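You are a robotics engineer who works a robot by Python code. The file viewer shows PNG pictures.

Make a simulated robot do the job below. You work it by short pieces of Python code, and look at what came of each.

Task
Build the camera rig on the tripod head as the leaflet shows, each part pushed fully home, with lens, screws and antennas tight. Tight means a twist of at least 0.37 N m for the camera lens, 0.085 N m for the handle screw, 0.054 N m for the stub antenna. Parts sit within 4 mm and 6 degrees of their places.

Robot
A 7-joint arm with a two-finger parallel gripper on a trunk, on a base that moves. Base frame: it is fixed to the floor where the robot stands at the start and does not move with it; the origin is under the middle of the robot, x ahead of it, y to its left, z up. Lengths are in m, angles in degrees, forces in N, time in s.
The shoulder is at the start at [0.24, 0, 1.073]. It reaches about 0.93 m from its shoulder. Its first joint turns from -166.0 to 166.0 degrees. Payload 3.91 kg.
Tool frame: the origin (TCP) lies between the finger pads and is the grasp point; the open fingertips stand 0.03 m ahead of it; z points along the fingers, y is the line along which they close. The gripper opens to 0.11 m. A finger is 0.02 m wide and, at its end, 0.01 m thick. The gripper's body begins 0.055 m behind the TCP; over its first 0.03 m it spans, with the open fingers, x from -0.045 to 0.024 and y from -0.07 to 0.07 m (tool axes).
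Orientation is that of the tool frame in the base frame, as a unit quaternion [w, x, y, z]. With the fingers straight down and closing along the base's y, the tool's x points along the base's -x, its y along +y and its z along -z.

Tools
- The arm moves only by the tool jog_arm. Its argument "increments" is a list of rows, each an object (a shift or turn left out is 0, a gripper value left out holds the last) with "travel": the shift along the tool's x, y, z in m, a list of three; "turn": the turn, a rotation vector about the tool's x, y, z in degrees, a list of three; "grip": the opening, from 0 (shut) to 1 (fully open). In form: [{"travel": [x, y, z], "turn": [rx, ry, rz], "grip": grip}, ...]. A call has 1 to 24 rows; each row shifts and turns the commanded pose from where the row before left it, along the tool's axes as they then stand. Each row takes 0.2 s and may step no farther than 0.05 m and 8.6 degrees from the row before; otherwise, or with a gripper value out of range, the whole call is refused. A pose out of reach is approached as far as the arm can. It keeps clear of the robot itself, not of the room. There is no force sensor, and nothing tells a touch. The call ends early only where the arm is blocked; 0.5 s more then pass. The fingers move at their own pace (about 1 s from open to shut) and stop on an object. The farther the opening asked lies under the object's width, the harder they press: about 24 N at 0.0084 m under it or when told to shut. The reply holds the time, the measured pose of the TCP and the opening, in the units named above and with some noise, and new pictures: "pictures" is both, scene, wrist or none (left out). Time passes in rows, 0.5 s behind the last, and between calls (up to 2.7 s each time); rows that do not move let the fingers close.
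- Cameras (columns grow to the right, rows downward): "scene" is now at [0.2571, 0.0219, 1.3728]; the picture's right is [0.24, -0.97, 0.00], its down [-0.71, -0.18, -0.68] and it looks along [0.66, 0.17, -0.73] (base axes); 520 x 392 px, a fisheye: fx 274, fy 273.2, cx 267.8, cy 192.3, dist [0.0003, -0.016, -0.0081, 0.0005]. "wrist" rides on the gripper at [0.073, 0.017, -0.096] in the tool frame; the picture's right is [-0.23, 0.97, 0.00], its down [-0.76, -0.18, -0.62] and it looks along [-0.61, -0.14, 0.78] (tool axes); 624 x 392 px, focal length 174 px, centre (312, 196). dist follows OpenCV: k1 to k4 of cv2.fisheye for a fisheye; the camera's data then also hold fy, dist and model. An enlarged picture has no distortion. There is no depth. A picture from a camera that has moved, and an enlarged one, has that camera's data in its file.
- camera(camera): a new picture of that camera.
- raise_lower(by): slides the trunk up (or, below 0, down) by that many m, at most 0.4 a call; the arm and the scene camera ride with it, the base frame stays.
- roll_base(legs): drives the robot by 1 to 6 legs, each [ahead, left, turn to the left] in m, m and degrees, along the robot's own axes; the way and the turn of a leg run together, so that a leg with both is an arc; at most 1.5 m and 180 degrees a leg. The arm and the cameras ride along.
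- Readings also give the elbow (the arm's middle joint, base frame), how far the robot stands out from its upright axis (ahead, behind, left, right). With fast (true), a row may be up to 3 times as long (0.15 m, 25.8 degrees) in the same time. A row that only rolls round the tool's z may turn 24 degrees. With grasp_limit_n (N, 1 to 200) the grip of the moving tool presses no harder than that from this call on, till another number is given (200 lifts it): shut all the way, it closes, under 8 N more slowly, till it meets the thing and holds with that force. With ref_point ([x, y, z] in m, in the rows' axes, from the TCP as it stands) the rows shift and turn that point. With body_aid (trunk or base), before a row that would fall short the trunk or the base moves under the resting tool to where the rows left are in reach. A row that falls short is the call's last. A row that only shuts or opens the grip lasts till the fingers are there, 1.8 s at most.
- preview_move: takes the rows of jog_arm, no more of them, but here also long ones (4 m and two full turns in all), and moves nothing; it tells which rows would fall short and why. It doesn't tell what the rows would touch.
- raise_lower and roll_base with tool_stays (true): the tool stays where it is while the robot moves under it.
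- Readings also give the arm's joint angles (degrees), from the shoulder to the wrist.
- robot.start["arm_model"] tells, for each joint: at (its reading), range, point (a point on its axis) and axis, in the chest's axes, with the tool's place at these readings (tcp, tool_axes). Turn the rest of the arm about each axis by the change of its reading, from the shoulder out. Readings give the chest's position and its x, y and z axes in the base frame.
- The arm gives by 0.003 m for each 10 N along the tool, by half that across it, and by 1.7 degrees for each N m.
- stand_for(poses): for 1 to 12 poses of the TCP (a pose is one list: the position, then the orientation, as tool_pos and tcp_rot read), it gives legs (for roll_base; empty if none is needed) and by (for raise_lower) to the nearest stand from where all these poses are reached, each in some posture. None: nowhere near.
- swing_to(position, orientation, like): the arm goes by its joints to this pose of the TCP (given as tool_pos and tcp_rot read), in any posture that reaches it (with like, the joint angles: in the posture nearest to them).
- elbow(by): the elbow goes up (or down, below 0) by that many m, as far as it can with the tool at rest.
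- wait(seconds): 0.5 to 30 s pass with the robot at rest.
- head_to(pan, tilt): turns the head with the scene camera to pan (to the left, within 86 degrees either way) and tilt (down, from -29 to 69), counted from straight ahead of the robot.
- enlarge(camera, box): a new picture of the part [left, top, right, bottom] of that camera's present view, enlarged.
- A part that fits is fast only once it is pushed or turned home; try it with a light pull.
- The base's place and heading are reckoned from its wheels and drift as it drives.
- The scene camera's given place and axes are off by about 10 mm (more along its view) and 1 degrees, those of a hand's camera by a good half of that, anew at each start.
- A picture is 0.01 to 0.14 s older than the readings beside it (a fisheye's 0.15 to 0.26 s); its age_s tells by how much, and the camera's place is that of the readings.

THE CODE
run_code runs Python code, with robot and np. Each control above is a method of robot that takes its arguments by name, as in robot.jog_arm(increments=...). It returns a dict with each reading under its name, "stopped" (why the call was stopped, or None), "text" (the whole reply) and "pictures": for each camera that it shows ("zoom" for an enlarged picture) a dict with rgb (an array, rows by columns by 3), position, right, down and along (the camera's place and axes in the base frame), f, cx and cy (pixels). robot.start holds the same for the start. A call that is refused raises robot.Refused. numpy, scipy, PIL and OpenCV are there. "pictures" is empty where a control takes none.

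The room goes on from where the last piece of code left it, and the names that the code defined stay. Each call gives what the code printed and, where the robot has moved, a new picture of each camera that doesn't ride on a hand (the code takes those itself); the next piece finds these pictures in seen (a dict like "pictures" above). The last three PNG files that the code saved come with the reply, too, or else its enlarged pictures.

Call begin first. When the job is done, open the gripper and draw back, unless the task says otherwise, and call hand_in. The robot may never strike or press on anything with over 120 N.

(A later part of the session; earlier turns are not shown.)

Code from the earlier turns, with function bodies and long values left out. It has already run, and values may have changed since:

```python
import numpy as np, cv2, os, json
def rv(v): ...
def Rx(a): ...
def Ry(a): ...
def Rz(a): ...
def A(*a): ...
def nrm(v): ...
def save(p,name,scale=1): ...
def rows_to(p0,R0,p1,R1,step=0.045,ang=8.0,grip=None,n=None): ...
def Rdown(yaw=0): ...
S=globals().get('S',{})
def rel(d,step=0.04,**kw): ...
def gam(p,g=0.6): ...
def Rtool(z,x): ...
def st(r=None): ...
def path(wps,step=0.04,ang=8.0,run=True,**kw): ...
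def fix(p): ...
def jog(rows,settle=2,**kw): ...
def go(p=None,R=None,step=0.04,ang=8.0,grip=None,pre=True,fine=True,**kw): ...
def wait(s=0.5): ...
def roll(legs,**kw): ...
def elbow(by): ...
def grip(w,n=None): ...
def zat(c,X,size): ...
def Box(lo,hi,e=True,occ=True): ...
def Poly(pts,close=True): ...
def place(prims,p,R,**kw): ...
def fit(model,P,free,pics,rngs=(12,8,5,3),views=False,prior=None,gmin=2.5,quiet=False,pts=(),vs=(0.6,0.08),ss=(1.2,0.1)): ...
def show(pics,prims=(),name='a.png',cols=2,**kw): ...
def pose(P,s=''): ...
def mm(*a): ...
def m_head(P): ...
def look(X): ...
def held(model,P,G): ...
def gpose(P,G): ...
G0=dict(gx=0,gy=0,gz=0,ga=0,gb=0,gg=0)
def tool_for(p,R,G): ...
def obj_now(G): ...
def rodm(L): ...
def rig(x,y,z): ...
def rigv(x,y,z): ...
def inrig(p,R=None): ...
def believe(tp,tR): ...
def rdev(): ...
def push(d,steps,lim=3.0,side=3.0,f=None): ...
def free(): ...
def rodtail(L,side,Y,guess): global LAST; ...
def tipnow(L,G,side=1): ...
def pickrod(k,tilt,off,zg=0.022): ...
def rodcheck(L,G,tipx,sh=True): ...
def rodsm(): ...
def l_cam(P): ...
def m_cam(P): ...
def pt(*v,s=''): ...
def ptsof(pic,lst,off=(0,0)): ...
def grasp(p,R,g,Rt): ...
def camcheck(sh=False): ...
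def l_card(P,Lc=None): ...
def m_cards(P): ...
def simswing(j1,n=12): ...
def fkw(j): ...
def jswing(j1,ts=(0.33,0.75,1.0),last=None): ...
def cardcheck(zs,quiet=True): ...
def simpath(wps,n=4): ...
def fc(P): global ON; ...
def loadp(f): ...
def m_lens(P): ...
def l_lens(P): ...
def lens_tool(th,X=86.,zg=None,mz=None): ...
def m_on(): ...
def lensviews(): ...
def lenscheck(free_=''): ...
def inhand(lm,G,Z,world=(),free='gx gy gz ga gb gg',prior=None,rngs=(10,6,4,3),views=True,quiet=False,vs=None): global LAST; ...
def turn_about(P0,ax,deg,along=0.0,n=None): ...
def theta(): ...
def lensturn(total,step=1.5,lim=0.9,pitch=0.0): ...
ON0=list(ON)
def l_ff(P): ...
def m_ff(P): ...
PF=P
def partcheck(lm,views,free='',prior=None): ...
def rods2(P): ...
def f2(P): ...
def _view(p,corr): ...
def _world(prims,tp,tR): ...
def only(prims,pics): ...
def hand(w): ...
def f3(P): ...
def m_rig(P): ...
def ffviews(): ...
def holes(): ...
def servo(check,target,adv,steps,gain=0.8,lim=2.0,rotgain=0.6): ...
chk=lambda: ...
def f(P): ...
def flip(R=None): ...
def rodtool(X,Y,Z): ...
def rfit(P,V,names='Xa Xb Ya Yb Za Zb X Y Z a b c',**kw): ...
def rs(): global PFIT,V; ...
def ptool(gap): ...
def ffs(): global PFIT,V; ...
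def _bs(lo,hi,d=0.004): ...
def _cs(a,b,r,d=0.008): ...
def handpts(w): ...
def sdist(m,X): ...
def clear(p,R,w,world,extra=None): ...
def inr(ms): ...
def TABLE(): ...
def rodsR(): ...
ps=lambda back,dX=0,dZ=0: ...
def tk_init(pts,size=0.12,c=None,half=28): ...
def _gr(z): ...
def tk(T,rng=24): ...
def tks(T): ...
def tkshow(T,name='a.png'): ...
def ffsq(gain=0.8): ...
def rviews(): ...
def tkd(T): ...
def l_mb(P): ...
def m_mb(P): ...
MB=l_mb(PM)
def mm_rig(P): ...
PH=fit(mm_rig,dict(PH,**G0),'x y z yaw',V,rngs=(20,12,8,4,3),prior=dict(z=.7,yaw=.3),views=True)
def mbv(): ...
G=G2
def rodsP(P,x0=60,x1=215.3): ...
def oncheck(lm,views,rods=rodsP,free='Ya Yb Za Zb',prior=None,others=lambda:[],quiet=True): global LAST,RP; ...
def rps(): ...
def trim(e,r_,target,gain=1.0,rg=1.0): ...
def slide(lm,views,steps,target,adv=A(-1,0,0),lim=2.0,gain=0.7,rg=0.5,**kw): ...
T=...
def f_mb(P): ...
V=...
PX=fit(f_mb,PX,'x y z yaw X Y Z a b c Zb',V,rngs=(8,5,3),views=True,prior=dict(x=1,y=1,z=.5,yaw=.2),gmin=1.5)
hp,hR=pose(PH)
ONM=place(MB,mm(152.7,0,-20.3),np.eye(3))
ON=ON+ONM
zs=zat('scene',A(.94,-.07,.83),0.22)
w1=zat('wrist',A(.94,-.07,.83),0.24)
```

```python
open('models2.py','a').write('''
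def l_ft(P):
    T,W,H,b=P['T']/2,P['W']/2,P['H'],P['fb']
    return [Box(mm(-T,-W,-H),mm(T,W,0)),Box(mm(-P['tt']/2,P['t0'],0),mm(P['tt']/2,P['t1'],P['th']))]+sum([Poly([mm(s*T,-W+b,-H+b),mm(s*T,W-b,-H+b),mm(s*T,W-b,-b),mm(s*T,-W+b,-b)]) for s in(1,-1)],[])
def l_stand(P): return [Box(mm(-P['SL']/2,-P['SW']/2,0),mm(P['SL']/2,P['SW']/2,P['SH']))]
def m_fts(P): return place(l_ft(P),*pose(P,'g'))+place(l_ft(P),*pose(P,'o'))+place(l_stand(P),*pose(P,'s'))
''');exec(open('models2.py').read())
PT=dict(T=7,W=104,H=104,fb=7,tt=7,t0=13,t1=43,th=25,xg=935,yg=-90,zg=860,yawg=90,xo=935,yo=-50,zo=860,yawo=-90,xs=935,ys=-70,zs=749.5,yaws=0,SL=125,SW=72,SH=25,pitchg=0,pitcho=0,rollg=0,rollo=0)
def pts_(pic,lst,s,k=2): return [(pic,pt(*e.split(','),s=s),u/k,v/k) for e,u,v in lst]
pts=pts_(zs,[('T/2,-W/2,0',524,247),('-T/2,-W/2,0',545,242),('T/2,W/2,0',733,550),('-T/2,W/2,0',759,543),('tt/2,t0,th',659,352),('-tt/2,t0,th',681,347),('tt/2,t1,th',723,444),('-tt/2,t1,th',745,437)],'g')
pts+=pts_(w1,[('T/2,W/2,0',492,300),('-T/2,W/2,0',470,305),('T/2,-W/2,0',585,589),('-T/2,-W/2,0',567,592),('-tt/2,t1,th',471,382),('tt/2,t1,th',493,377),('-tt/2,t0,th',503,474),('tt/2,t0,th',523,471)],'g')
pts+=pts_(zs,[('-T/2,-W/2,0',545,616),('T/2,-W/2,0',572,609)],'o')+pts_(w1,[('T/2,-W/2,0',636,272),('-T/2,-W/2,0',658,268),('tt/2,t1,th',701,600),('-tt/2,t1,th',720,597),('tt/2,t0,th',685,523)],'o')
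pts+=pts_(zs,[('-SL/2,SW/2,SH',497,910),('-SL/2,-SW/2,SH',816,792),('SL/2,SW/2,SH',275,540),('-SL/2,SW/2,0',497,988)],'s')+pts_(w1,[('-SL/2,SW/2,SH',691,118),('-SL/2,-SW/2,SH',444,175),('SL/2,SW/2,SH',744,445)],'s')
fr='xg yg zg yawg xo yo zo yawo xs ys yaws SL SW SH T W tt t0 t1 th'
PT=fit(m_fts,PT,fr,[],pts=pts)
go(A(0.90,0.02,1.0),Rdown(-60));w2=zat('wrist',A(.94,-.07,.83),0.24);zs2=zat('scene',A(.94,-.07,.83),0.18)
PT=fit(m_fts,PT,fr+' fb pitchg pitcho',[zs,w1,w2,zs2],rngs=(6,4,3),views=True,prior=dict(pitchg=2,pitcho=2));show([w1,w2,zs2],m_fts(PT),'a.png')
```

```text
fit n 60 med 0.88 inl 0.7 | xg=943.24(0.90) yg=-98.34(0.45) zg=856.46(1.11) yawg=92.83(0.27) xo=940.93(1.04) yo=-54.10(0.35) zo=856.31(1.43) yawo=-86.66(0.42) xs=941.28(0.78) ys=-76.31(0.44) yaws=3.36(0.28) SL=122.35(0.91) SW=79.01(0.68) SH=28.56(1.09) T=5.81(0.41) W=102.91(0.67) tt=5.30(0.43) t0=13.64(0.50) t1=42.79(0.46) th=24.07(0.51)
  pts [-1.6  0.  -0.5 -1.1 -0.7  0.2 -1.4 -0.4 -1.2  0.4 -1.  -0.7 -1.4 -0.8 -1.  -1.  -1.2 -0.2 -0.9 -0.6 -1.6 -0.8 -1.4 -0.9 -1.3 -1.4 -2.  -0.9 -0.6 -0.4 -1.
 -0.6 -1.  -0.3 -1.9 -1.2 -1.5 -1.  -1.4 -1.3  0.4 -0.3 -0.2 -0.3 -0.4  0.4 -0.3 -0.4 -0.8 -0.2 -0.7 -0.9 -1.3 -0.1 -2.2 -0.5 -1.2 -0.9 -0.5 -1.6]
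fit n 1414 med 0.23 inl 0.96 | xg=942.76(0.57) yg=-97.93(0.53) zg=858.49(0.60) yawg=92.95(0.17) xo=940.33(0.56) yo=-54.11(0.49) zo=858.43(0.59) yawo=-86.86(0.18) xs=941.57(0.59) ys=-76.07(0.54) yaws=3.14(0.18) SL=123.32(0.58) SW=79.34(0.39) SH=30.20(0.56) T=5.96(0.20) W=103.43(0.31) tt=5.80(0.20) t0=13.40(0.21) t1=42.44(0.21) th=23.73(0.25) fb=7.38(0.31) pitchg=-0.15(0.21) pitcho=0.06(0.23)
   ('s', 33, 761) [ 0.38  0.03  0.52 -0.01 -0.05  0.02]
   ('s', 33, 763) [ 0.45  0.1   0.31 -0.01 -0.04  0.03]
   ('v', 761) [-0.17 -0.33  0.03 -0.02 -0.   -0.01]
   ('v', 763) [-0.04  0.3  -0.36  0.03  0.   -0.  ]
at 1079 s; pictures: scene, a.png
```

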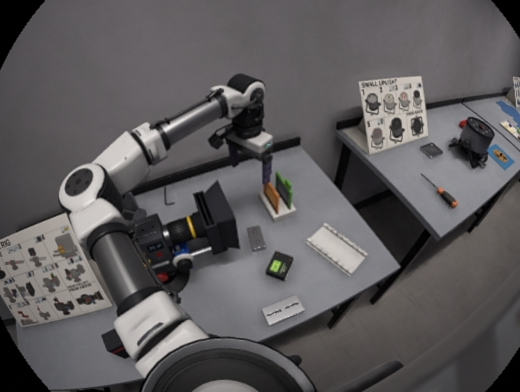

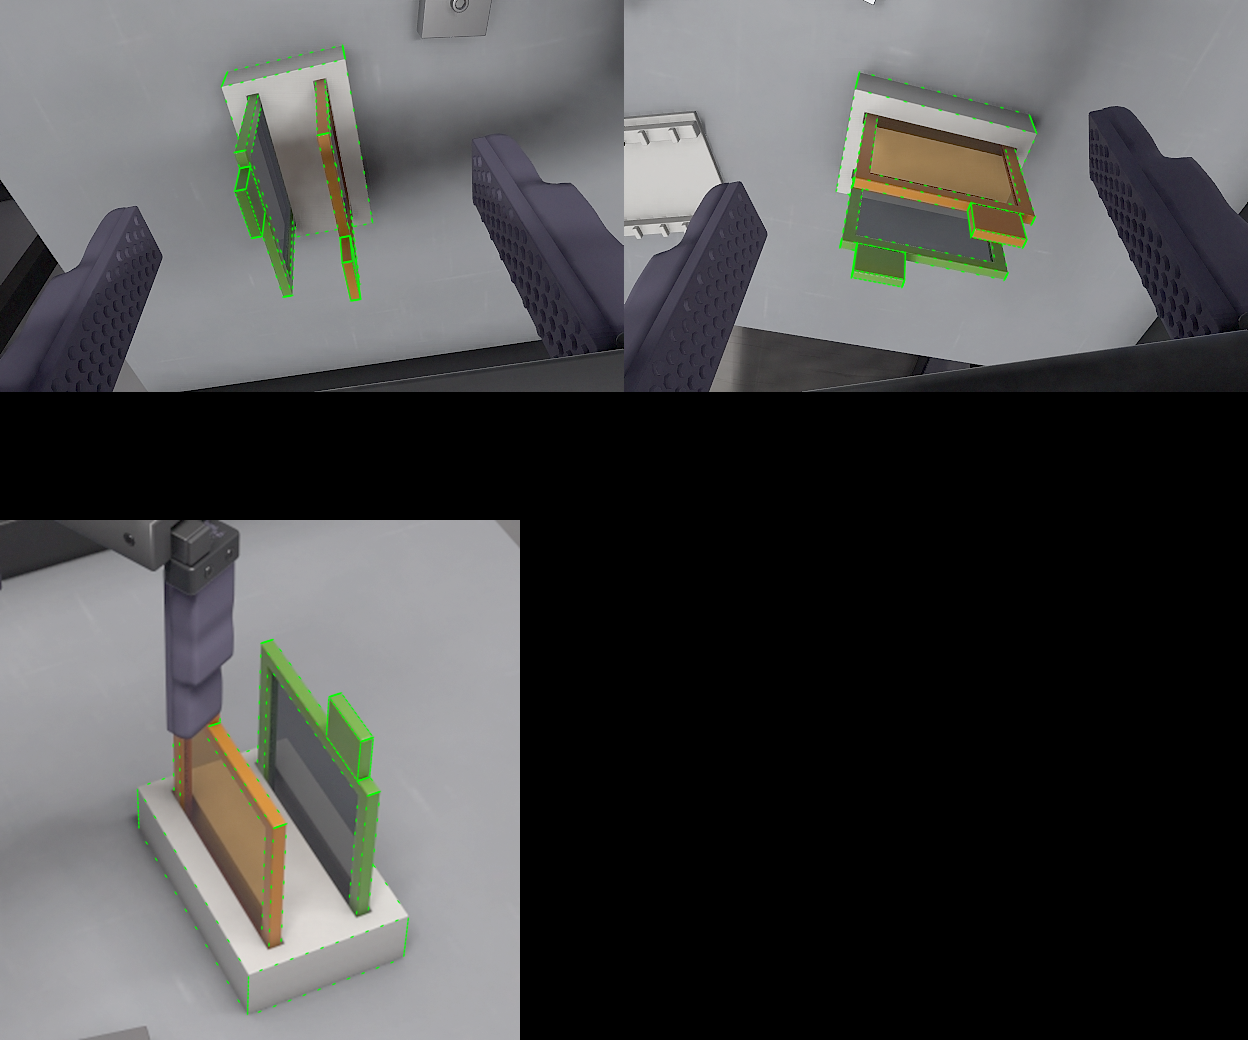

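```python
PT.update(T=6,tt=6,W=103.8,t0=13.2,t1=42.8,th=23.8)
FT=l_ft(PT)
def ftpick(s):
    global G,PT
    Rt=Rtool([0,0,-1],[0,1,0] if s=='o' else [0,-1,0])
    gp,gR,G=grasp(*pose(PT,s),mm(0,28,35.5),Rt);print(gR[:,0])
    path([(gp+A(0,0,0.08),Rdown(-120)),(gp+A(0,0,0.06),gR)]);grip(0.024,200);go(gp+A(0,0,0.03),gR,step=0.02)
    c=pose(PT,s)[0];Z=[zat('wrist',c,0.16),zat('scene',c-A(0,0,0.02),0.16)]
    f=lambda P:place(FT,*pose(P,s))+place(l_stand(P),*pose(P,'s'))+(place(FT,*pose(P,'g')) if s=='o' else [])
    PT=fit(f,PT,[k+s for k in('x','y','z','yaw','pitch')],Z,rngs=(8,5,3),views=True,prior={'z'+s:.5})
    gp,gR,G=grasp(*pose(PT,s),mm(0,28,35.5),Rt);go(gp,gR,step=0.01);st()
    print(grip(0.012),grip(0.0,15))
def ftv():
    c,R=obj_now(G);return [zat('wrist',c+R@mm(0,0,-30),0.16),zat('scene',c+R@mm(0,0,-50),0.18)]
ftpick('o')
G2,tp,tR=inhand(FT,G,ftv(),place(l_stand(PT),*pose(PT,'s')),prior=dict(ga=.6,gg=.6));show(*LAST,'a.png')
```

```text
[0.9985 0.0549 0.    ]
fit n 713 med 0.34 inl 0.93 | xo=940.74(0.20) yo=-54.13(0.14) zo=858.11(0.24) yawo=-87.02(0.17) pitcho=-0.09(0.21)
   ('s', 33, 766) [ 0.02  0.14  0.6   0.01 -0.06  0.01]
   ('v', 766) [ 0.03 -0.54  0.34 -0.03 -0.    0.01]
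t 1087.4 p [ 0.9687 -0.0526  0.8932] z [-0.    -0.001 -1.   ] y [ 0.054 -0.999  0.001] w 0.0245 j [-11  86  91  69 -86 -87 119] elb [0.75 0.23 1.12] 
0.0123 0.0054
fit n 294 med 0.28 inl 0.98 | gx=0.24(0.31) gy=0.02(0.17) gz=-0.68(0.63) ga=-0.05(0.25) gb=0.28(0.46) gg=0.02(0.25)
   ('s', 33, 767) [ 0.65  0.01  0.49  0.01 -0.03  0.01]
   ('v', 767) [-0.51 -0.09  0.23 -0.02  0.03 -0.  ]
part (array([386.75, 103.29, -10.36]), array([ 0.2 , -0.1 , -0.25]))
at 1090 s; pictures: scene, a.png
```

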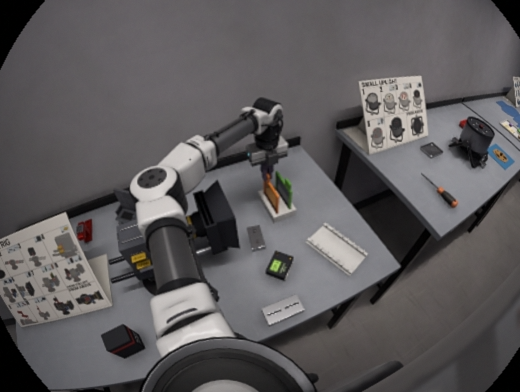

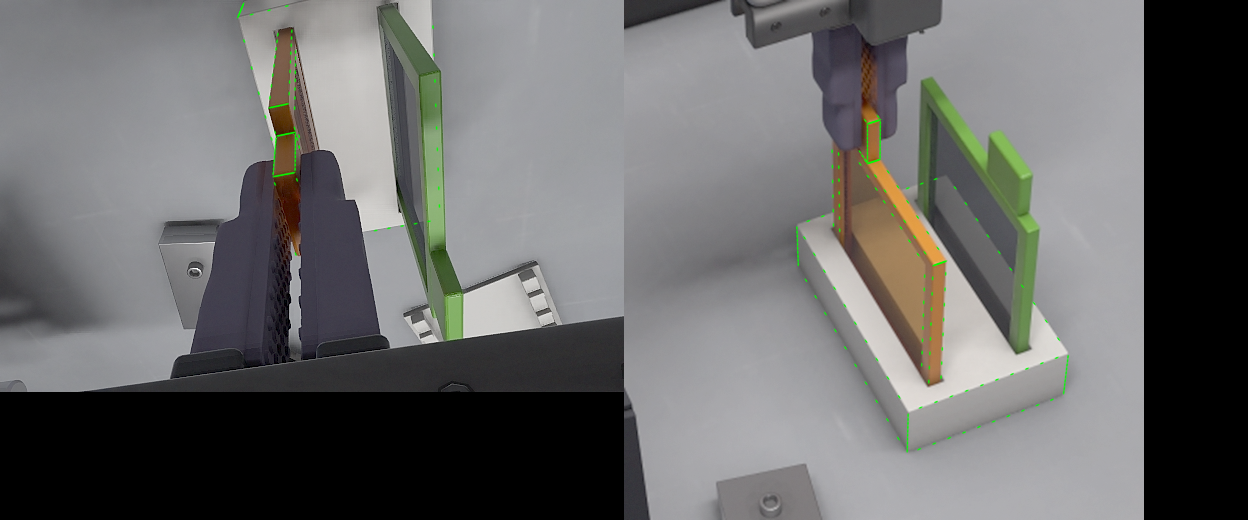

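```python
G=G2
T=tk_init(dict(st=A(0.88,-0.04,0.78),gr=A(0.915,-0.1,0.882)),size=0.2,half=16)
rel([0,0,0.012],step=0.004);print(tks(T));rel([0,0,0.025],step=0.005);print(tks(T));rel([0,0,0.1],step=0.02);elbow(0.12);st()
go(A(0.93,-0.03,1.16));go(A(0.88,0.0,1.16),Rdown(-87));
c,R=obj_now(G);Z=ftv();f=lambda P:held(l_ft(P),P,G);P=fit(f,dict(PT,**G0),'H gx gy gz ga gb gg',Z,rngs=(12,8,5,3),views=True,prior=dict(gx=1,gy=.4,gz=1,ga=.6,gb=1,gg=.6));show(Z,f(P),'a.png')
PT['H']=P['H'];FT=l_ft(PT);G=gpose(P,G)
```

```text
st(-0.05,-0.05) gr(0.01,-0.01)
st(-0.05,-0.03) gr(-0.03,-0.01)
t 1095.8 p [ 0.9688 -0.0526  1.0303] z [-0.001 -0.    -1.   ] y [ 0.054 -0.999  0.   ] w 0.0054 j [  -4  120  124   67 -132  -75  128] elb [0.71 0.19 1.31] 
fit n 272 med 0.42 inl 0.91 | H=102.23(0.50) gx=-0.33(0.34) gy=-0.00(0.18) gz=0.64(0.71) ga=0.06(0.15) gb=-0.25(0.16) gg=-0.28(0.29)
   ('s', 33, 775) [ 0.03  0.37  1.12  0.01 -0.07  0.01]
   ('v', 775) [-0.01 -0.09 -0.28 -0.01  0.    0.  ]
at 1102 s; pictures: scene, a.png
```

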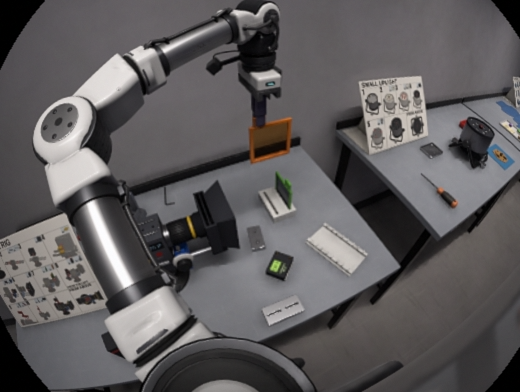

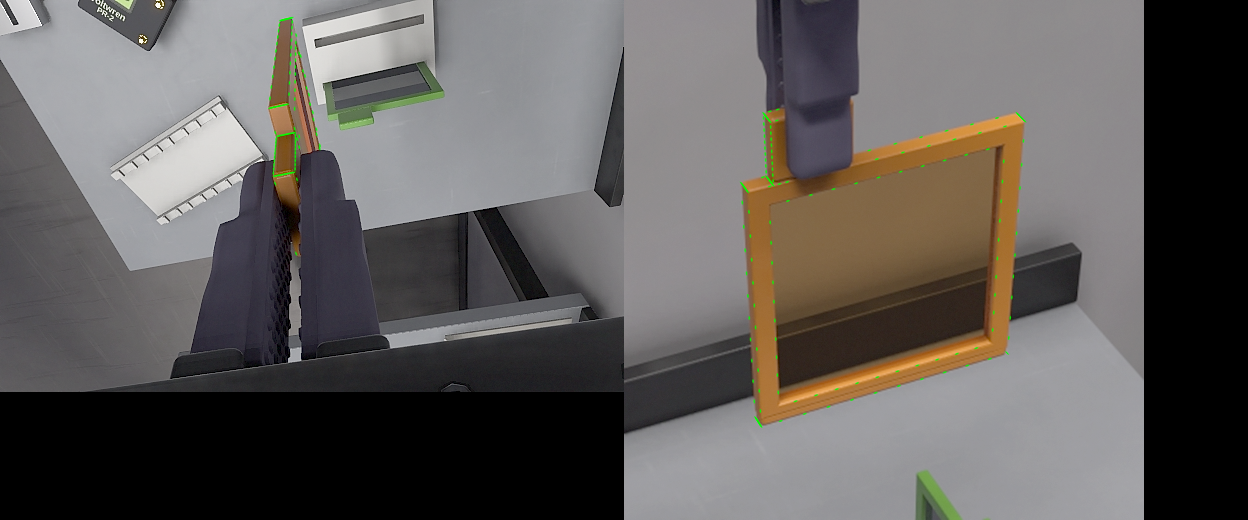

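```python
PT['H']=103.3;FT=l_ft(PT)
def ftto(X,gap,Rr): return tool_for(rig(X,0,104.1+PT['H']+gap),hR@Rr,G)
pT,RT=ftto(160.6,30,Rz(180));print(pT)
path([(A(0.84,0.06,1.165),RT),(pT+A(0,0,0.02),RT),(pT,RT)],step=0.03);look(rig(160,0,110));st()
V=[zat('wrist',rig(130,0,100),0.2),zat('scene',rig(160,0,120),0.2),zat('scene',rig(60,0,60),0.25)]
PH=fit(lambda P:m_rig(P)+held(FT,P,G),dict(PH,**G0),'x y z yaw',V,rngs=(20,12,8,4,3),prior=dict(z=.7,yaw=.3),views=True,gmin=1.5);hp,hR=pose(PH)
show(V,m_rig(PH)+held(FT,G0,G),'a.png',g=0.45)
```

```text
[0.7962 0.1639 1.1416]
t 1107.2 p [0.7966 0.1649 1.1418] z [-0.003 -0.004 -1.   ] y [-0.049  0.999 -0.003] w 0.0054 j [ -57  109   70  113 -116  -99  -65] elb [0.61 0.46 1.28] 
fit n 3660 med 0.37 inl 0.89 | x=814.61(0.61) y=326.98(0.58) z=868.81(0.45) yaw=-86.69(0.07)
   ('s', 34, 776) [0.02 0.9  1.1  0.01 0.04 0.03]
   ('v', 776) [-0.   -0.22 -0.34  0.01 -0.01  0.01]
at 1107 s; pictures: scene, a.png
```

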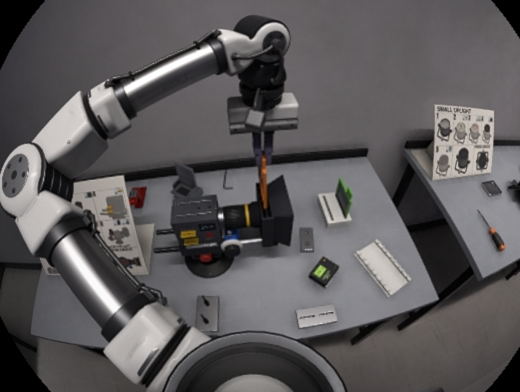

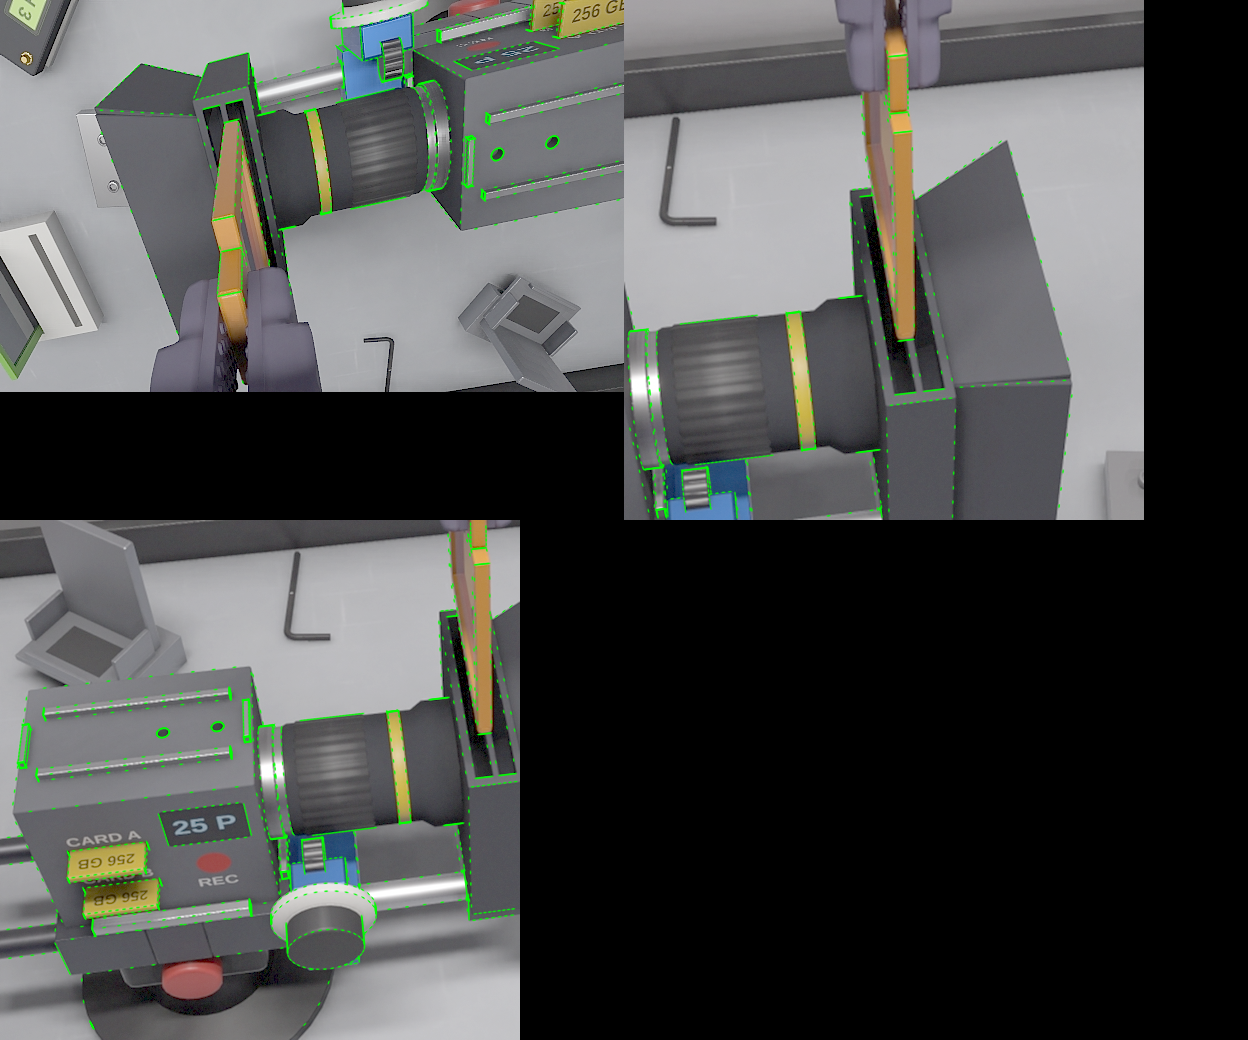

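```python
open('lib14.py','w').write('''
J=dict()
def job(lm,views,ref=(0,0,0),Rr=np.eye(3),free='gx gy gz ga gb gg',prior=None,world=None):
    J.clear();J.update(lm=lm,views=views,ref=mm(*ref),Rr=Rr,free=free,prior=prior or {},world=world or (lambda:m_rig(PH)))
def pc(quiet=True):
    """reference point of the held part in the rig frame (mm) and its turn off the target (deg)"""
    global LAST
    Z=J['views']();Wd=J['world']();f=lambda P:Wd+held(J['lm'],P,G)
    if S['contact']:
        for z in Z:
            z['tool']=(S['mp'].copy(),S['mR'].copy())
            if z['cam']=='wrist': fix(z)
    pr=dict(gx=.5,gy=.3,gz=.5,ga=.3,gb=.6,gg=.3);pr.update(J['prior'])
    P=fit(f,G0,J['free'],Z,rngs=(10,6,4,3),views=True,prior=pr,ss=(2,0.1),vs=(1.5,0.15),quiet=quiet,gmin=1.5)
    _,tp,tR=_view(Z[0],P['_corr']);G2=gpose(P,G);S['vis']=(tp,tR,G2);LAST=(Z,f(P));J['P']=P
    R=tR@G2[1];return inrig(tp+tR@G2[0]+R@J['ref'],R@J['Rr'].T)
def trim2(d,r_,step=0.004):
    G2=S['vis'][2];c=S['p']+S['R']@(G2[0]+G2[1]@J['ref']);dR=rv(-pose(PH)[1]@np.array(r_,float))
    jog(rows_to(S['p'],S['R'],c+dR@(S['p']-c)+rigv(*d),dR@S['R'],step=step))
def align(t,n=3,tol=0.35,step=0.01):
    for i in range(n+1):
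        e,r_=pc();print('  at',e,'rot',r_)
        if i==n or (np.abs(e-t).max()<tol and np.abs(r_).max()<0.3): return e,r_
        trim2((np.array(t)-e)*(1 if i==0 else 0.8),r_*0.8,step)
def slide2(steps,t,adv=(0,0,-1),lim=2.0,gain=0.6,rg=0.5,f=None,dead=0.15):
    adv=nrm(adv);S['contact']=True;e,r_=pc();ex=e@adv
    for s in steps:
        d=np.array(t,float)-e;d-=adv*(d@adv);trim2(d*gain*(np.abs(d)>dead)+adv*s,r_*rg*(np.abs(r_)>0.15));ex+=s
        e,r_=pc();lag=ex-e@adv;dv,dr=rdev()
        print('  at',e,'rot',r_,'lag %.1f'%lag,'dev',dv.round(1),dr.round(1),f() if f else '')
        if lag>lim: print('  stop: lag');return False
    return True
def gto(X,Y,Z,**kw):
    """put the reference point of the held part at a place in the rig frame"""
    R=pose(PH)[1]@J['Rr'];return go(*tool_for(rig(X,Y,Z)-R@J['ref'],R,G),**kw)
''');exec(open('lib14.py').read())
def ftv2(): return [zat('wrist',rig(160,-30,104),0.1),zat('wrist',rig(140,0,104),0.2),zat('scene',rig(160,0,135),0.2)]
job(FT,ftv2,(0,0,-PT['H']),Rz(180))
print(pc(False));G=S['vis'][2];gto(160.6,0,110,step=0.01);align(A(160.6,0,108));show(*LAST,'a.png',g=0.45)
```

```text
fit n 2498 med 0.37 inl 0.87 | gx=-0.03(0.19) gy=-0.11(0.12) gz=0.06(0.38) ga=0.04(0.08) gb=0.02(0.11) gg=-0.02(0.17)
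   ('s', 34, 776) [-0.17  1.19  1.12 -0.02  0.03  0.03]
   ('v', 776) [ 0.05 -0.01 -0.49 -0.03 -0.02  0.01]
(array([161.63,   0.35, 133.58]), array([-0.23, -0.28, -0.23]))
  at [160.39  -0.21 108.93] rot [-0.05 -0.05  0.3 ]
  at [160.57  -0.2  107.21] rot [-0.06 -0.03 -0.13]
  at [160.76   0.82 108.03] rot [-0.03 -0.05 -0.19]
  at [161.37  -0.36 108.79] rot [-0.08 -0.04  0.31]
at 1111 s; pictures: scene, a.png
```

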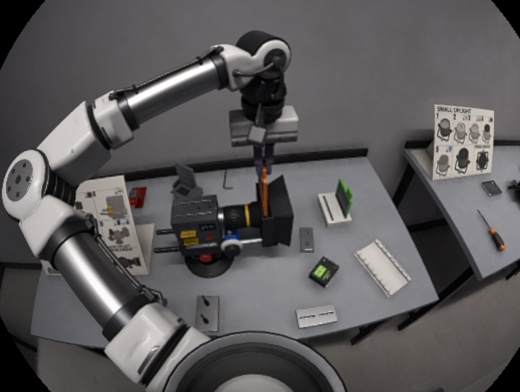

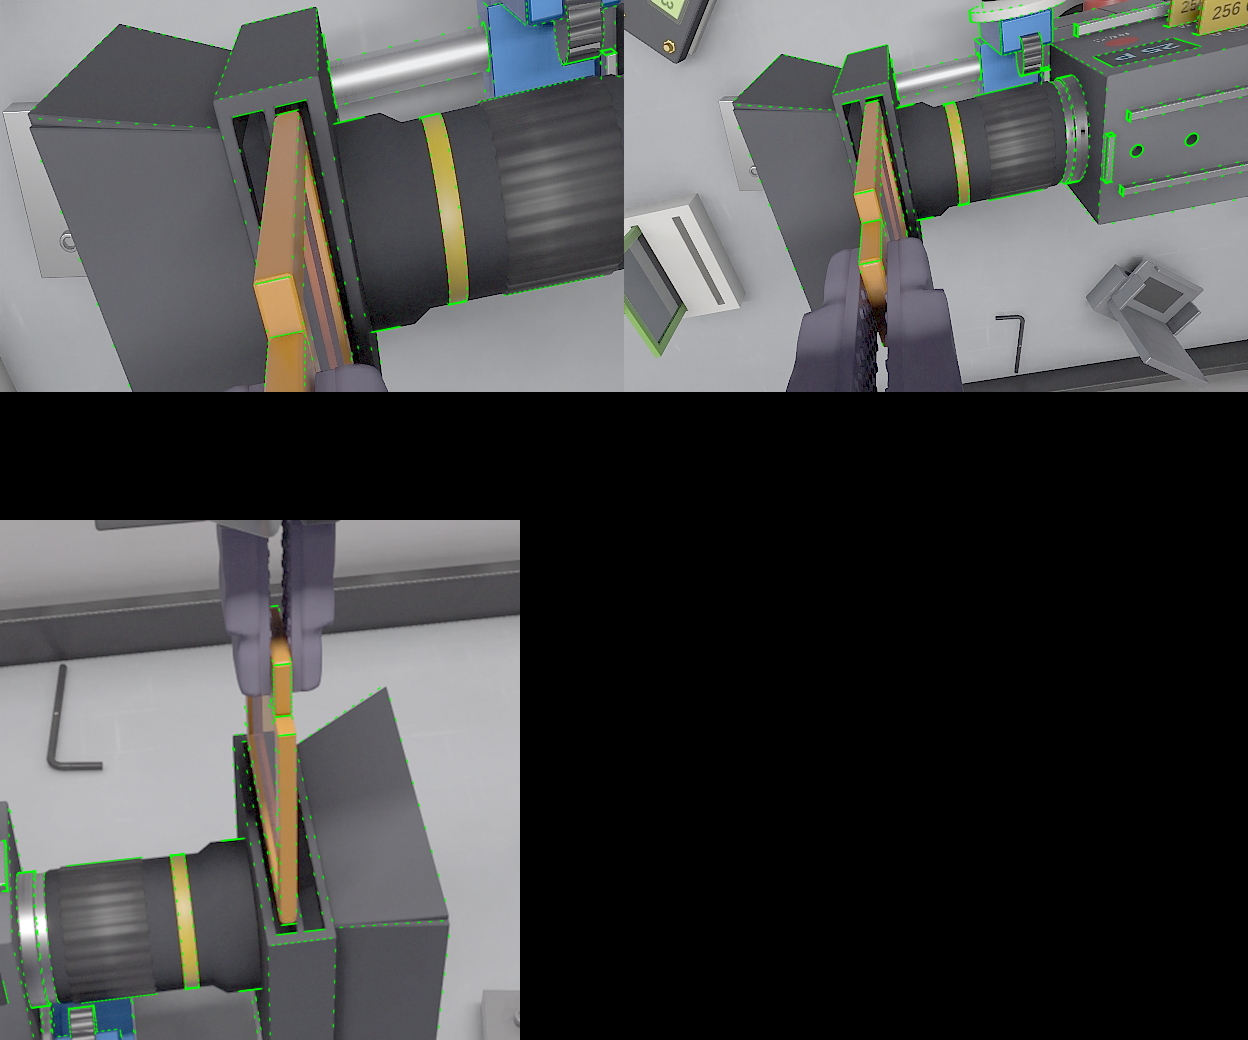

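```python
T=tk_init(dict(cam=rig(35,-38,75),mb=rig(153,-57,104),hood=rig(222,-66,117)),size=0.26,half=16)
def tkm():
    t=tk(T);return 'mb %s hood %s'%((t['mb']-t['cam']).round(2),(t['hood']-t['cam']).round(2))
t=A(160.6,0,0)
ok=slide2([1.5,1.5,1.5,1.5,2,4],t,f=tkm,lim=1.8)
if ok: ok=slide2([8,10,10,12,12,12,12,8,5],t,f=tkm,lim=2.0)
show(*LAST,'a.png',g=0.45)
```

```text
at [160.38  -0.13 107.32] rot [-0.09 -0.04  0.3 ] lag 0.0 dev [ 0.4  0.8 -0.5] [-0.   0.   0.2] mb [0.04 0.46] hood [0.04 0.01]
  at [160.63  -0.17 105.89] rot [-0.13 -0.04 -0.21] lag 0.1 dev [0.7 0.1 0.1] [-0.1  0.  -0.1] mb [0.05 0.92] hood [0.02 0.  ]
  at [159.64  -0.01 104.7 ] rot [-0.1  -0.06 -0.19] lag 0.4 dev [-1.2 -0.2  0.1] [-0.   0.  -0.2] mb [0.21 1.55] hood [0.02 0.01]
  at [160.5   -0.16 103.31] rot [-0.13 -0.02 -0.11] lag 0.5 dev [-0.5  0.1  1.3] [ 0.  -0.  -0.3] mb [-0.03  1.32] hood [0.01 0.  ]
  at [160.58   0.04 101.06] rot [-0.06 -0.04 -0.1 ] lag 0.3 dev [-0.  -0.6  0.6] [-0.1 -0.  -0.4] mb [-0.18  0.86] hood [0.03 0.  ]
  at [160.9    1.21  96.79] rot [ 0.04 -0.09 -0.13] lag 0.0 dev [-0.8  1.  -0.4] [-0.1 -0.  -0.4] mb [-0.23  0.5 ] hood [ 0.03 -0.  ]
  at [160.8    0.04  89.13] rot [ 0.09 -0.07 -0.15] lag 0.3 dev [-0.  -0.6  0.3] [-0.  -0.  -0.2] mb [-0.53  0.73] hood [-0.34  0.17]
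  at [160.95   0.13  77.63] rot [ 0.25 -0.16  0.34] lag -1.2 dev [-0.2 -0.4 -1.4] [ 0.  -0.   0.2] mb [-0.5   0.72] hood [-0.31  0.26]
  at [160.45   0.15  68.24] rot [ 0.24 -0.1  -0.18] lag -0.6 dev [-0.1  0.1 -0.8] [ 0.2 -0.1 -0.1] mb [0.3 9.2] hood [-0.41  0.17]
  at [160.96   0.65  56.26] rot [ 0.17 -0.12 -0.18] lag -0.6 dev [ 0.5  0.2 -0.8] [ 0.3 -0.  -0.2] mb [0.23 9.29] hood [-0.44  0.18]
  at [160.69   0.21  44.78] rot [ 0.22 -0.11  0.26] lag -0.0 dev [ 0.4  0.4 -0.4] [ 0.4 -0.1  0.2] mb [0.28 9.25] hood [-0.41  0.22]
  at [160.54   0.98  33.16] rot [ 0.18 -0.12  0.27] lag 0.3 dev [ 0.8  1.3 -0.1] [ 0.5 -0.1  0.3] mb [-0.39  0.84] hood [-0.4  0.2]
  at [161.22   0.09  20.1 ] rot [-0.2  -0.03 -0.05] lag -0.7 dev [ 0.4  1.2 -0.7] [ 0.2 -0.1  0.1] mb [-0.49  0.73] hood [-0.52  0.34]
  at [161.44  -0.19  13.45] rot [-0.21 -0.02  0.08] lag 0.6 dev [ 1.5 -0.6  0.9] [ 0.2 -0.1  0.2] mb [-0.41  0.83] hood [-0.33  0.6 ]
  at [160.58  -0.77   7.55] rot [-0.38 -0.02  0.11] lag -0.3 dev [0.6 0.4 0.1] [ 0.1 -0.   0.2] mb [-0.42  1.32] hood [-0.28  0.77]
at 1125 s; pictures: scene, a.png
```

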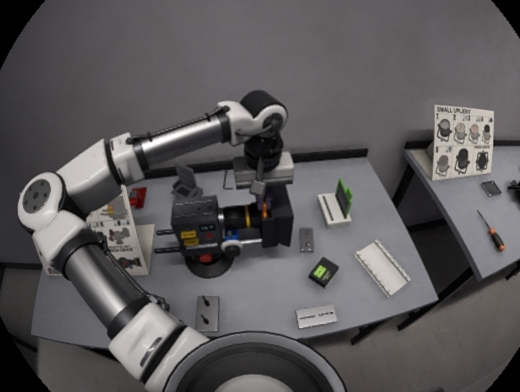

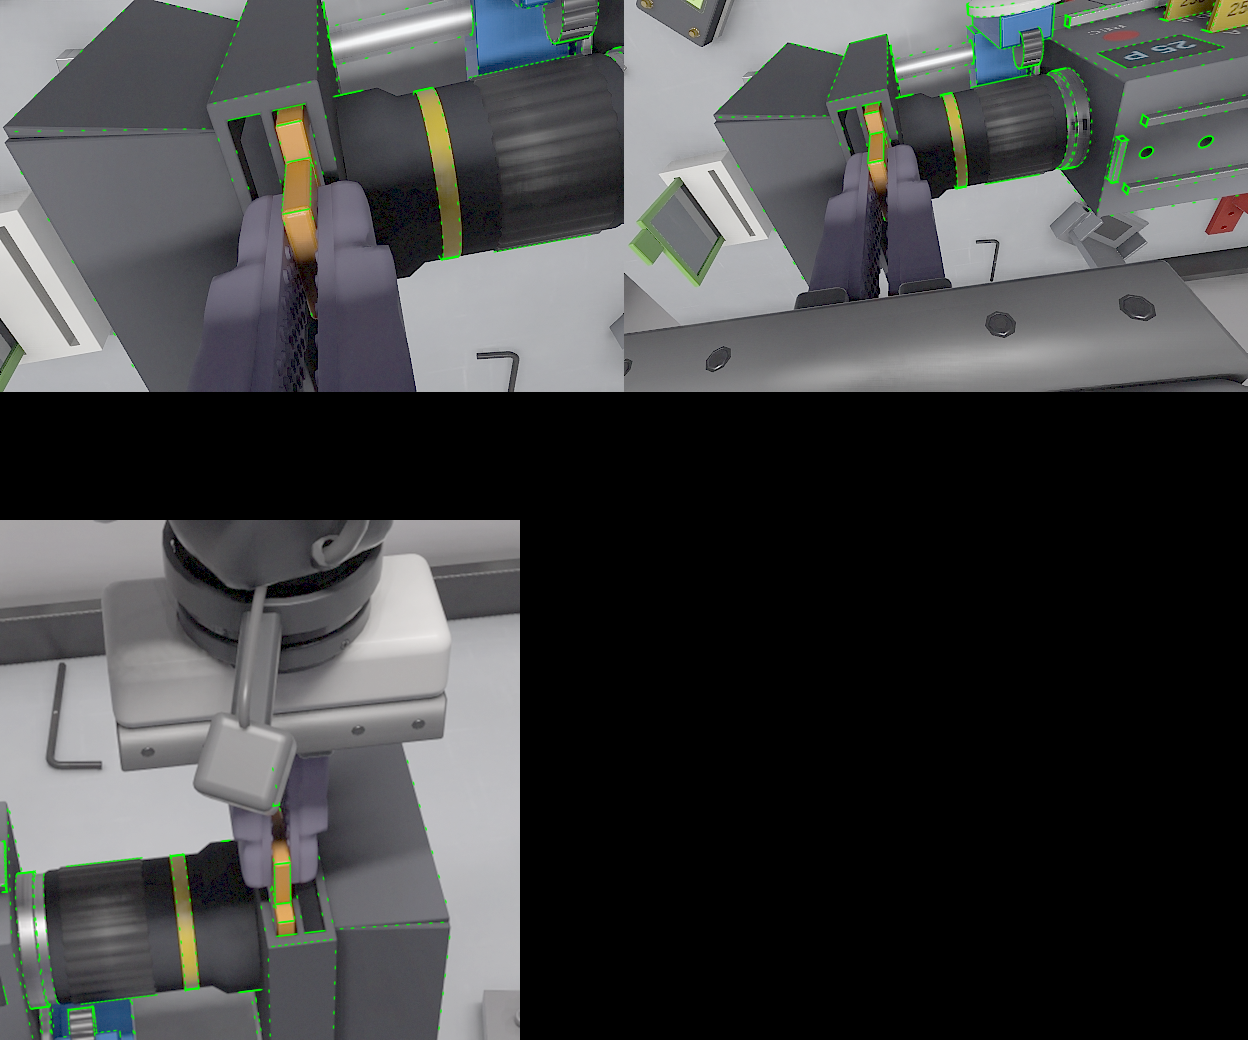

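```python
print(grip(0.0,5))
J['prior']=dict(gz=2,gb=1.5)
ok=slide2([2,2,1.2,1,0.8,0.8,0.8,0.8,0.8,0.8],A(160.6,0.1,0),f=lambda:tkm()+' gz %.2f'%J['P']['gz'],lim=1.6)
show(*LAST,'a.png',g=0.45)
```

```text
0.0059
  at [160.36   1.21   6.17] rot [0.77 0.03 0.07] lag 1.2 dev [ 1.3 -0.1  0.3] [ 0.3 -0.   0.2] mb [-0.33  1.78] hood [-0.23  0.81] gz 0.71
  at [160.11  -0.06   4.72] rot [0.17 0.02 0.18] lag 1.7 dev [ 0.7 -0.2 -0.2] [ 0.3 -0.   0.3] mb [-0.19  2.16] hood [-0.15  0.93] gz -0.11
  stop: lag
at 1127 s; pictures: scene, a.png
```

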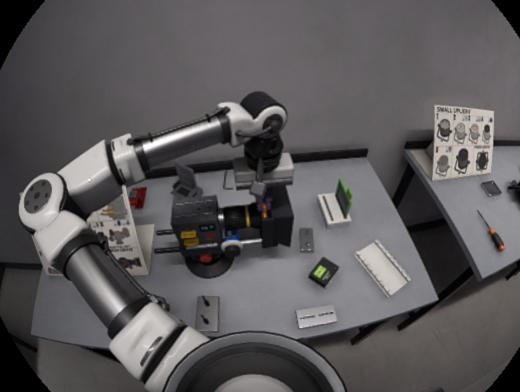

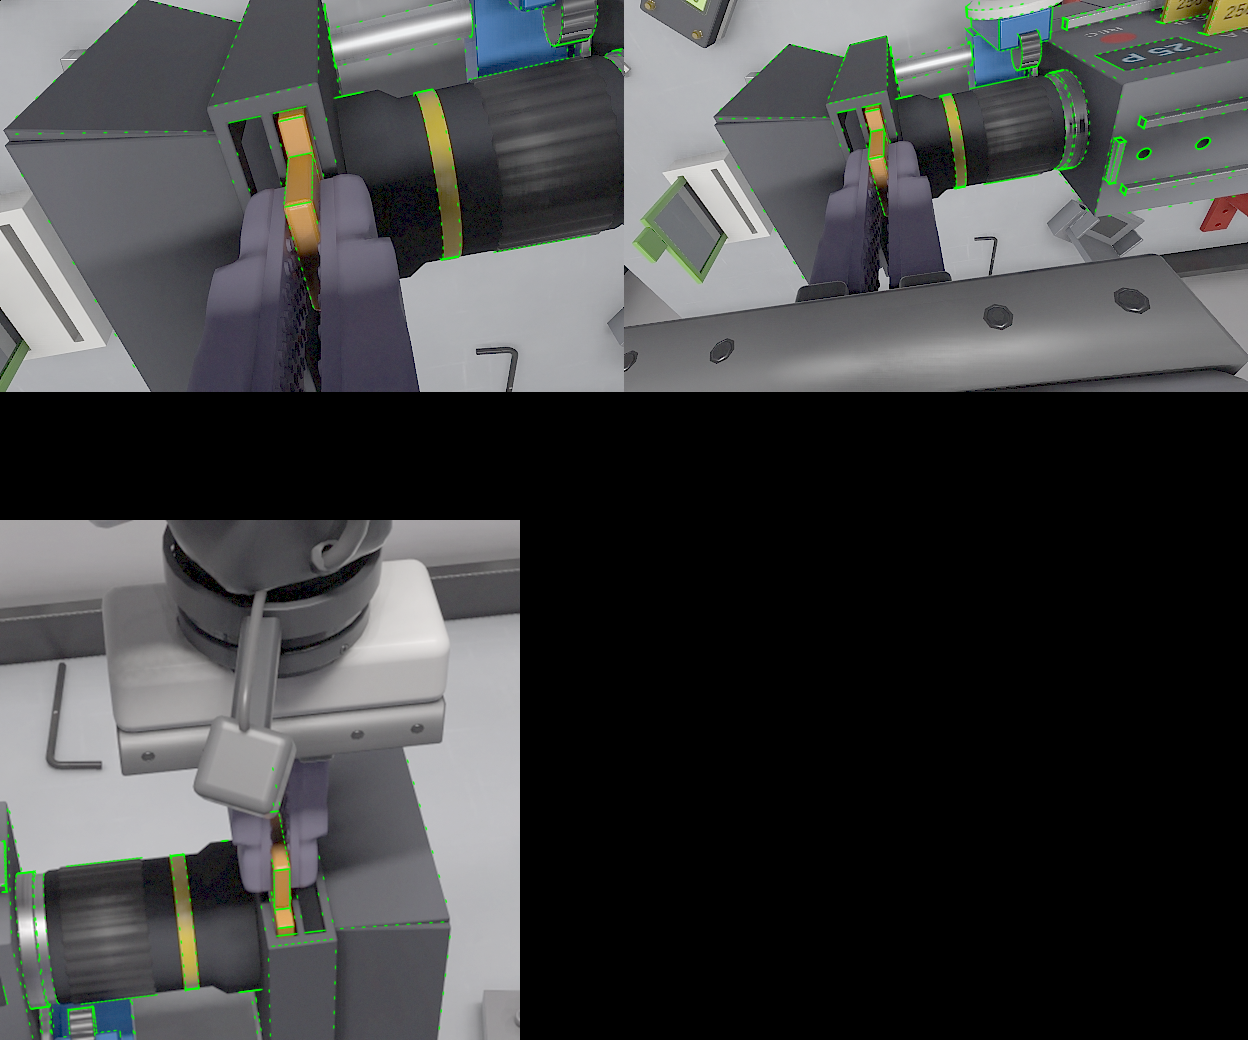

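```python
for i in range(7):
    rel([0,0,-0.001]);e,r_=pc();dv,dr=rdev();print(e,r_,'dev',dv.round(1),dr.round(1),tkm(),'gz %.2f gb %.2f'%(J['P']['gz'],J['P']['gb']),'tcp',inrig(S['vis'][0]))
    if dv[2]>1.8 or J['P']['gz']<-1.5: break
show(*LAST,'a.png',g=0.45)
```

```text
[160.07  -0.28   2.95] [0.2  0.03 0.14] dev [ 0.3 -1.1  0.7] [ 0.4 -0.   0.2] mb [0.46 9.61] hood [-0.17  0.89] gz 0.20 gb -0.83 tcp [160.13 -28.62 141.87]
[160.06  -1.84   0.69] [-0.98  0.09  0.12] dev [1.2 0.3 0.3] [0.  0.  0.3] mb [0.44 9.57] hood [-0.22  0.81] gz 0.60 gb 0.03 tcp [160.26 -27.56 140.57]
[159.52  -1.61   0.7 ] [-0.91  0.03  0.15] dev [ 0.3 -0.5  1. ] [ 0.  -0.   0.2] mb [0.23 9.59] hood [-0.49  0.89] gz 0.65 gb 0.02 tcp [159.6  -27.49 140.6 ]
[159.55  -1.48  -0.25] [-0.86  0.04  0.13] dev [-0.1  0.7  0.5] [-0.   0.1  0.1] mb [0.24 9.6 ] hood [-0.46  0.92] gz 0.37 gb -0.08 tcp [159.64 -27.43 139.35]
[159.55  -1.94  -1.63] [-0.73  0.03  0.22] dev [ 0.6 -0.9  0.8] [0.2 0.  0.2] mb [0.2  9.63] hood [-0.44  0.99] gz 0.66 gb -0.04 tcp [159.67 -28.31 138.2 ]
[159.57  -0.5   -1.99] [-0.38  0.1   0.09] dev [-0.5 -0.   0.8] [0.1 0.1 0.2] mb [0.22 9.49] hood [-0.5   0.75] gz 0.38 gb -0.40 tcp [159.79 -27.56 137.39]
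[159.7   -0.88  -5.36] [-0.14  0.01  0.14] dev [ 0.1 -0.3 -1.2] [ 0.  -0.1  0.2] mb [-0.77 -3.49] hood [-0.43  3.32] gz 1.34 gb -0.71 tcp [159.72 -28.29 134.87]
at 1132 s; pictures: scene, a.png
```

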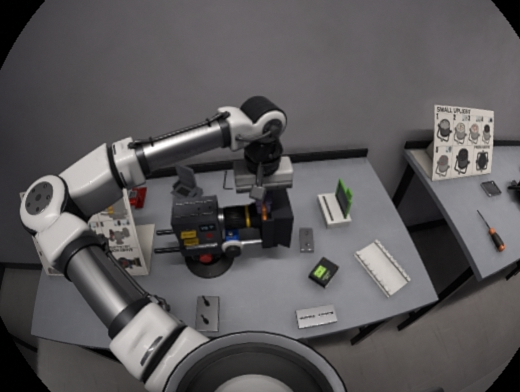

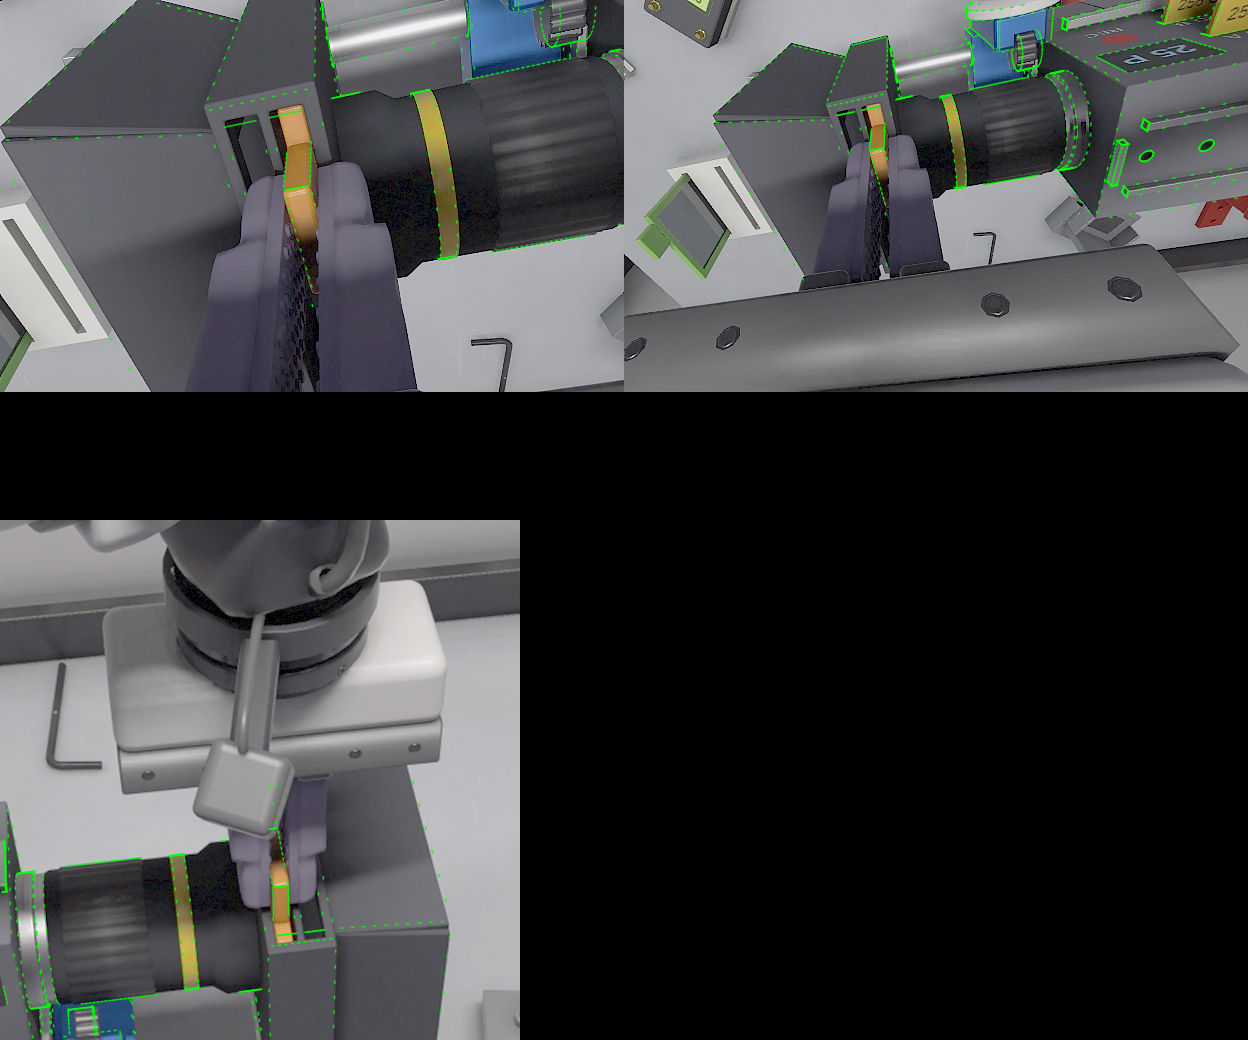

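```python
print(grip(0.018),tkm());free();rel([0,0,0.05],step=0.01);print(tkm());grip(0.05)
go(rig(150,-90,190),S['R'])
ON1=ON0+place(l_ff(PF),mm(78,-0.3,-20.4),Rx(0.6))
def f_mb(P,trays=('o',)):
    tr=sum([place(FT,mm(x+P.get('dx'+s,0),P.get('dy'+s,0),124.4+P.get('dz'+s,0)),Rz(a)) for s,x,a in(('o',7.9,180),('g',18.9,0)) if s in trays],[])
    return m_head(P)+place(rodsP(P)+ON0+place(l_ff(PF),mm(P['FX'],-.3,P['FZ']),Ry(P['Fb'])@Rx(.6))+place(MB+tr,mm(P['X'],P['Y'],P['Z']),Rz(P['c'])@Ry(P['b'])@Rx(P['a'])),*pose(P))
PX=dict(PH,X=152.5,Y=0,Z=-22.3,a=0,b=1,c=0,Ya=30,Yb=-30,Za=-23,Zb=-23,FX=78,FZ=-20.6,Fb=0,dxo=0,dyo=0,dzo=0)
V=[zat('wrist',rig(165,-30,70),0.2),zat('wrist',rig(80,0,20),0.25),zat('scene',rig(165,-20,40),0.2),zat('scene',rig(30,0,40),0.25)]
PX=fit(f_mb,PX,'x y z yaw X Y Z a b c Zb FX FZ Fb dxo dyo dzo',V,rngs=(12,8,5,3),views=True,prior=dict(x=1,y=1,z=.5,yaw=.2),gmin=1.5);show(V,f_mb(PX),'a.png',g=0.45)
```

```text
0.018 mb [ 0.66 -3.99] hood [2.18 3.61]
mb [ 0.89 -4.25] hood [2.38 3.48]
fit n 4797 med 0.32 inl 0.93 | x=814.57(0.52) y=327.17(0.50) z=868.70(0.38) yaw=-86.77(0.07) X=152.29(0.21) Y=-0.53(0.36) Z=-23.29(0.44) a=0.15(0.11) b=1.62(0.10) c=-0.16(0.15) Zb=-25.66(1.05) FX=78.19(0.19) FZ=-21.24(0.20) Fb=1.90(0.21) dxo=0.77(0.42) dyo=-0.07(1.68) dzo=-3.02(1.99)
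   ('s', 34, 808) [-0.8   0.56  1.22  0.06  0.01  0.02]
   ('v', 808) [ 0.21 -0.21 -0.16 -0.01  0.01  0.01]
at 1138 s; pictures: scene, a.png
```

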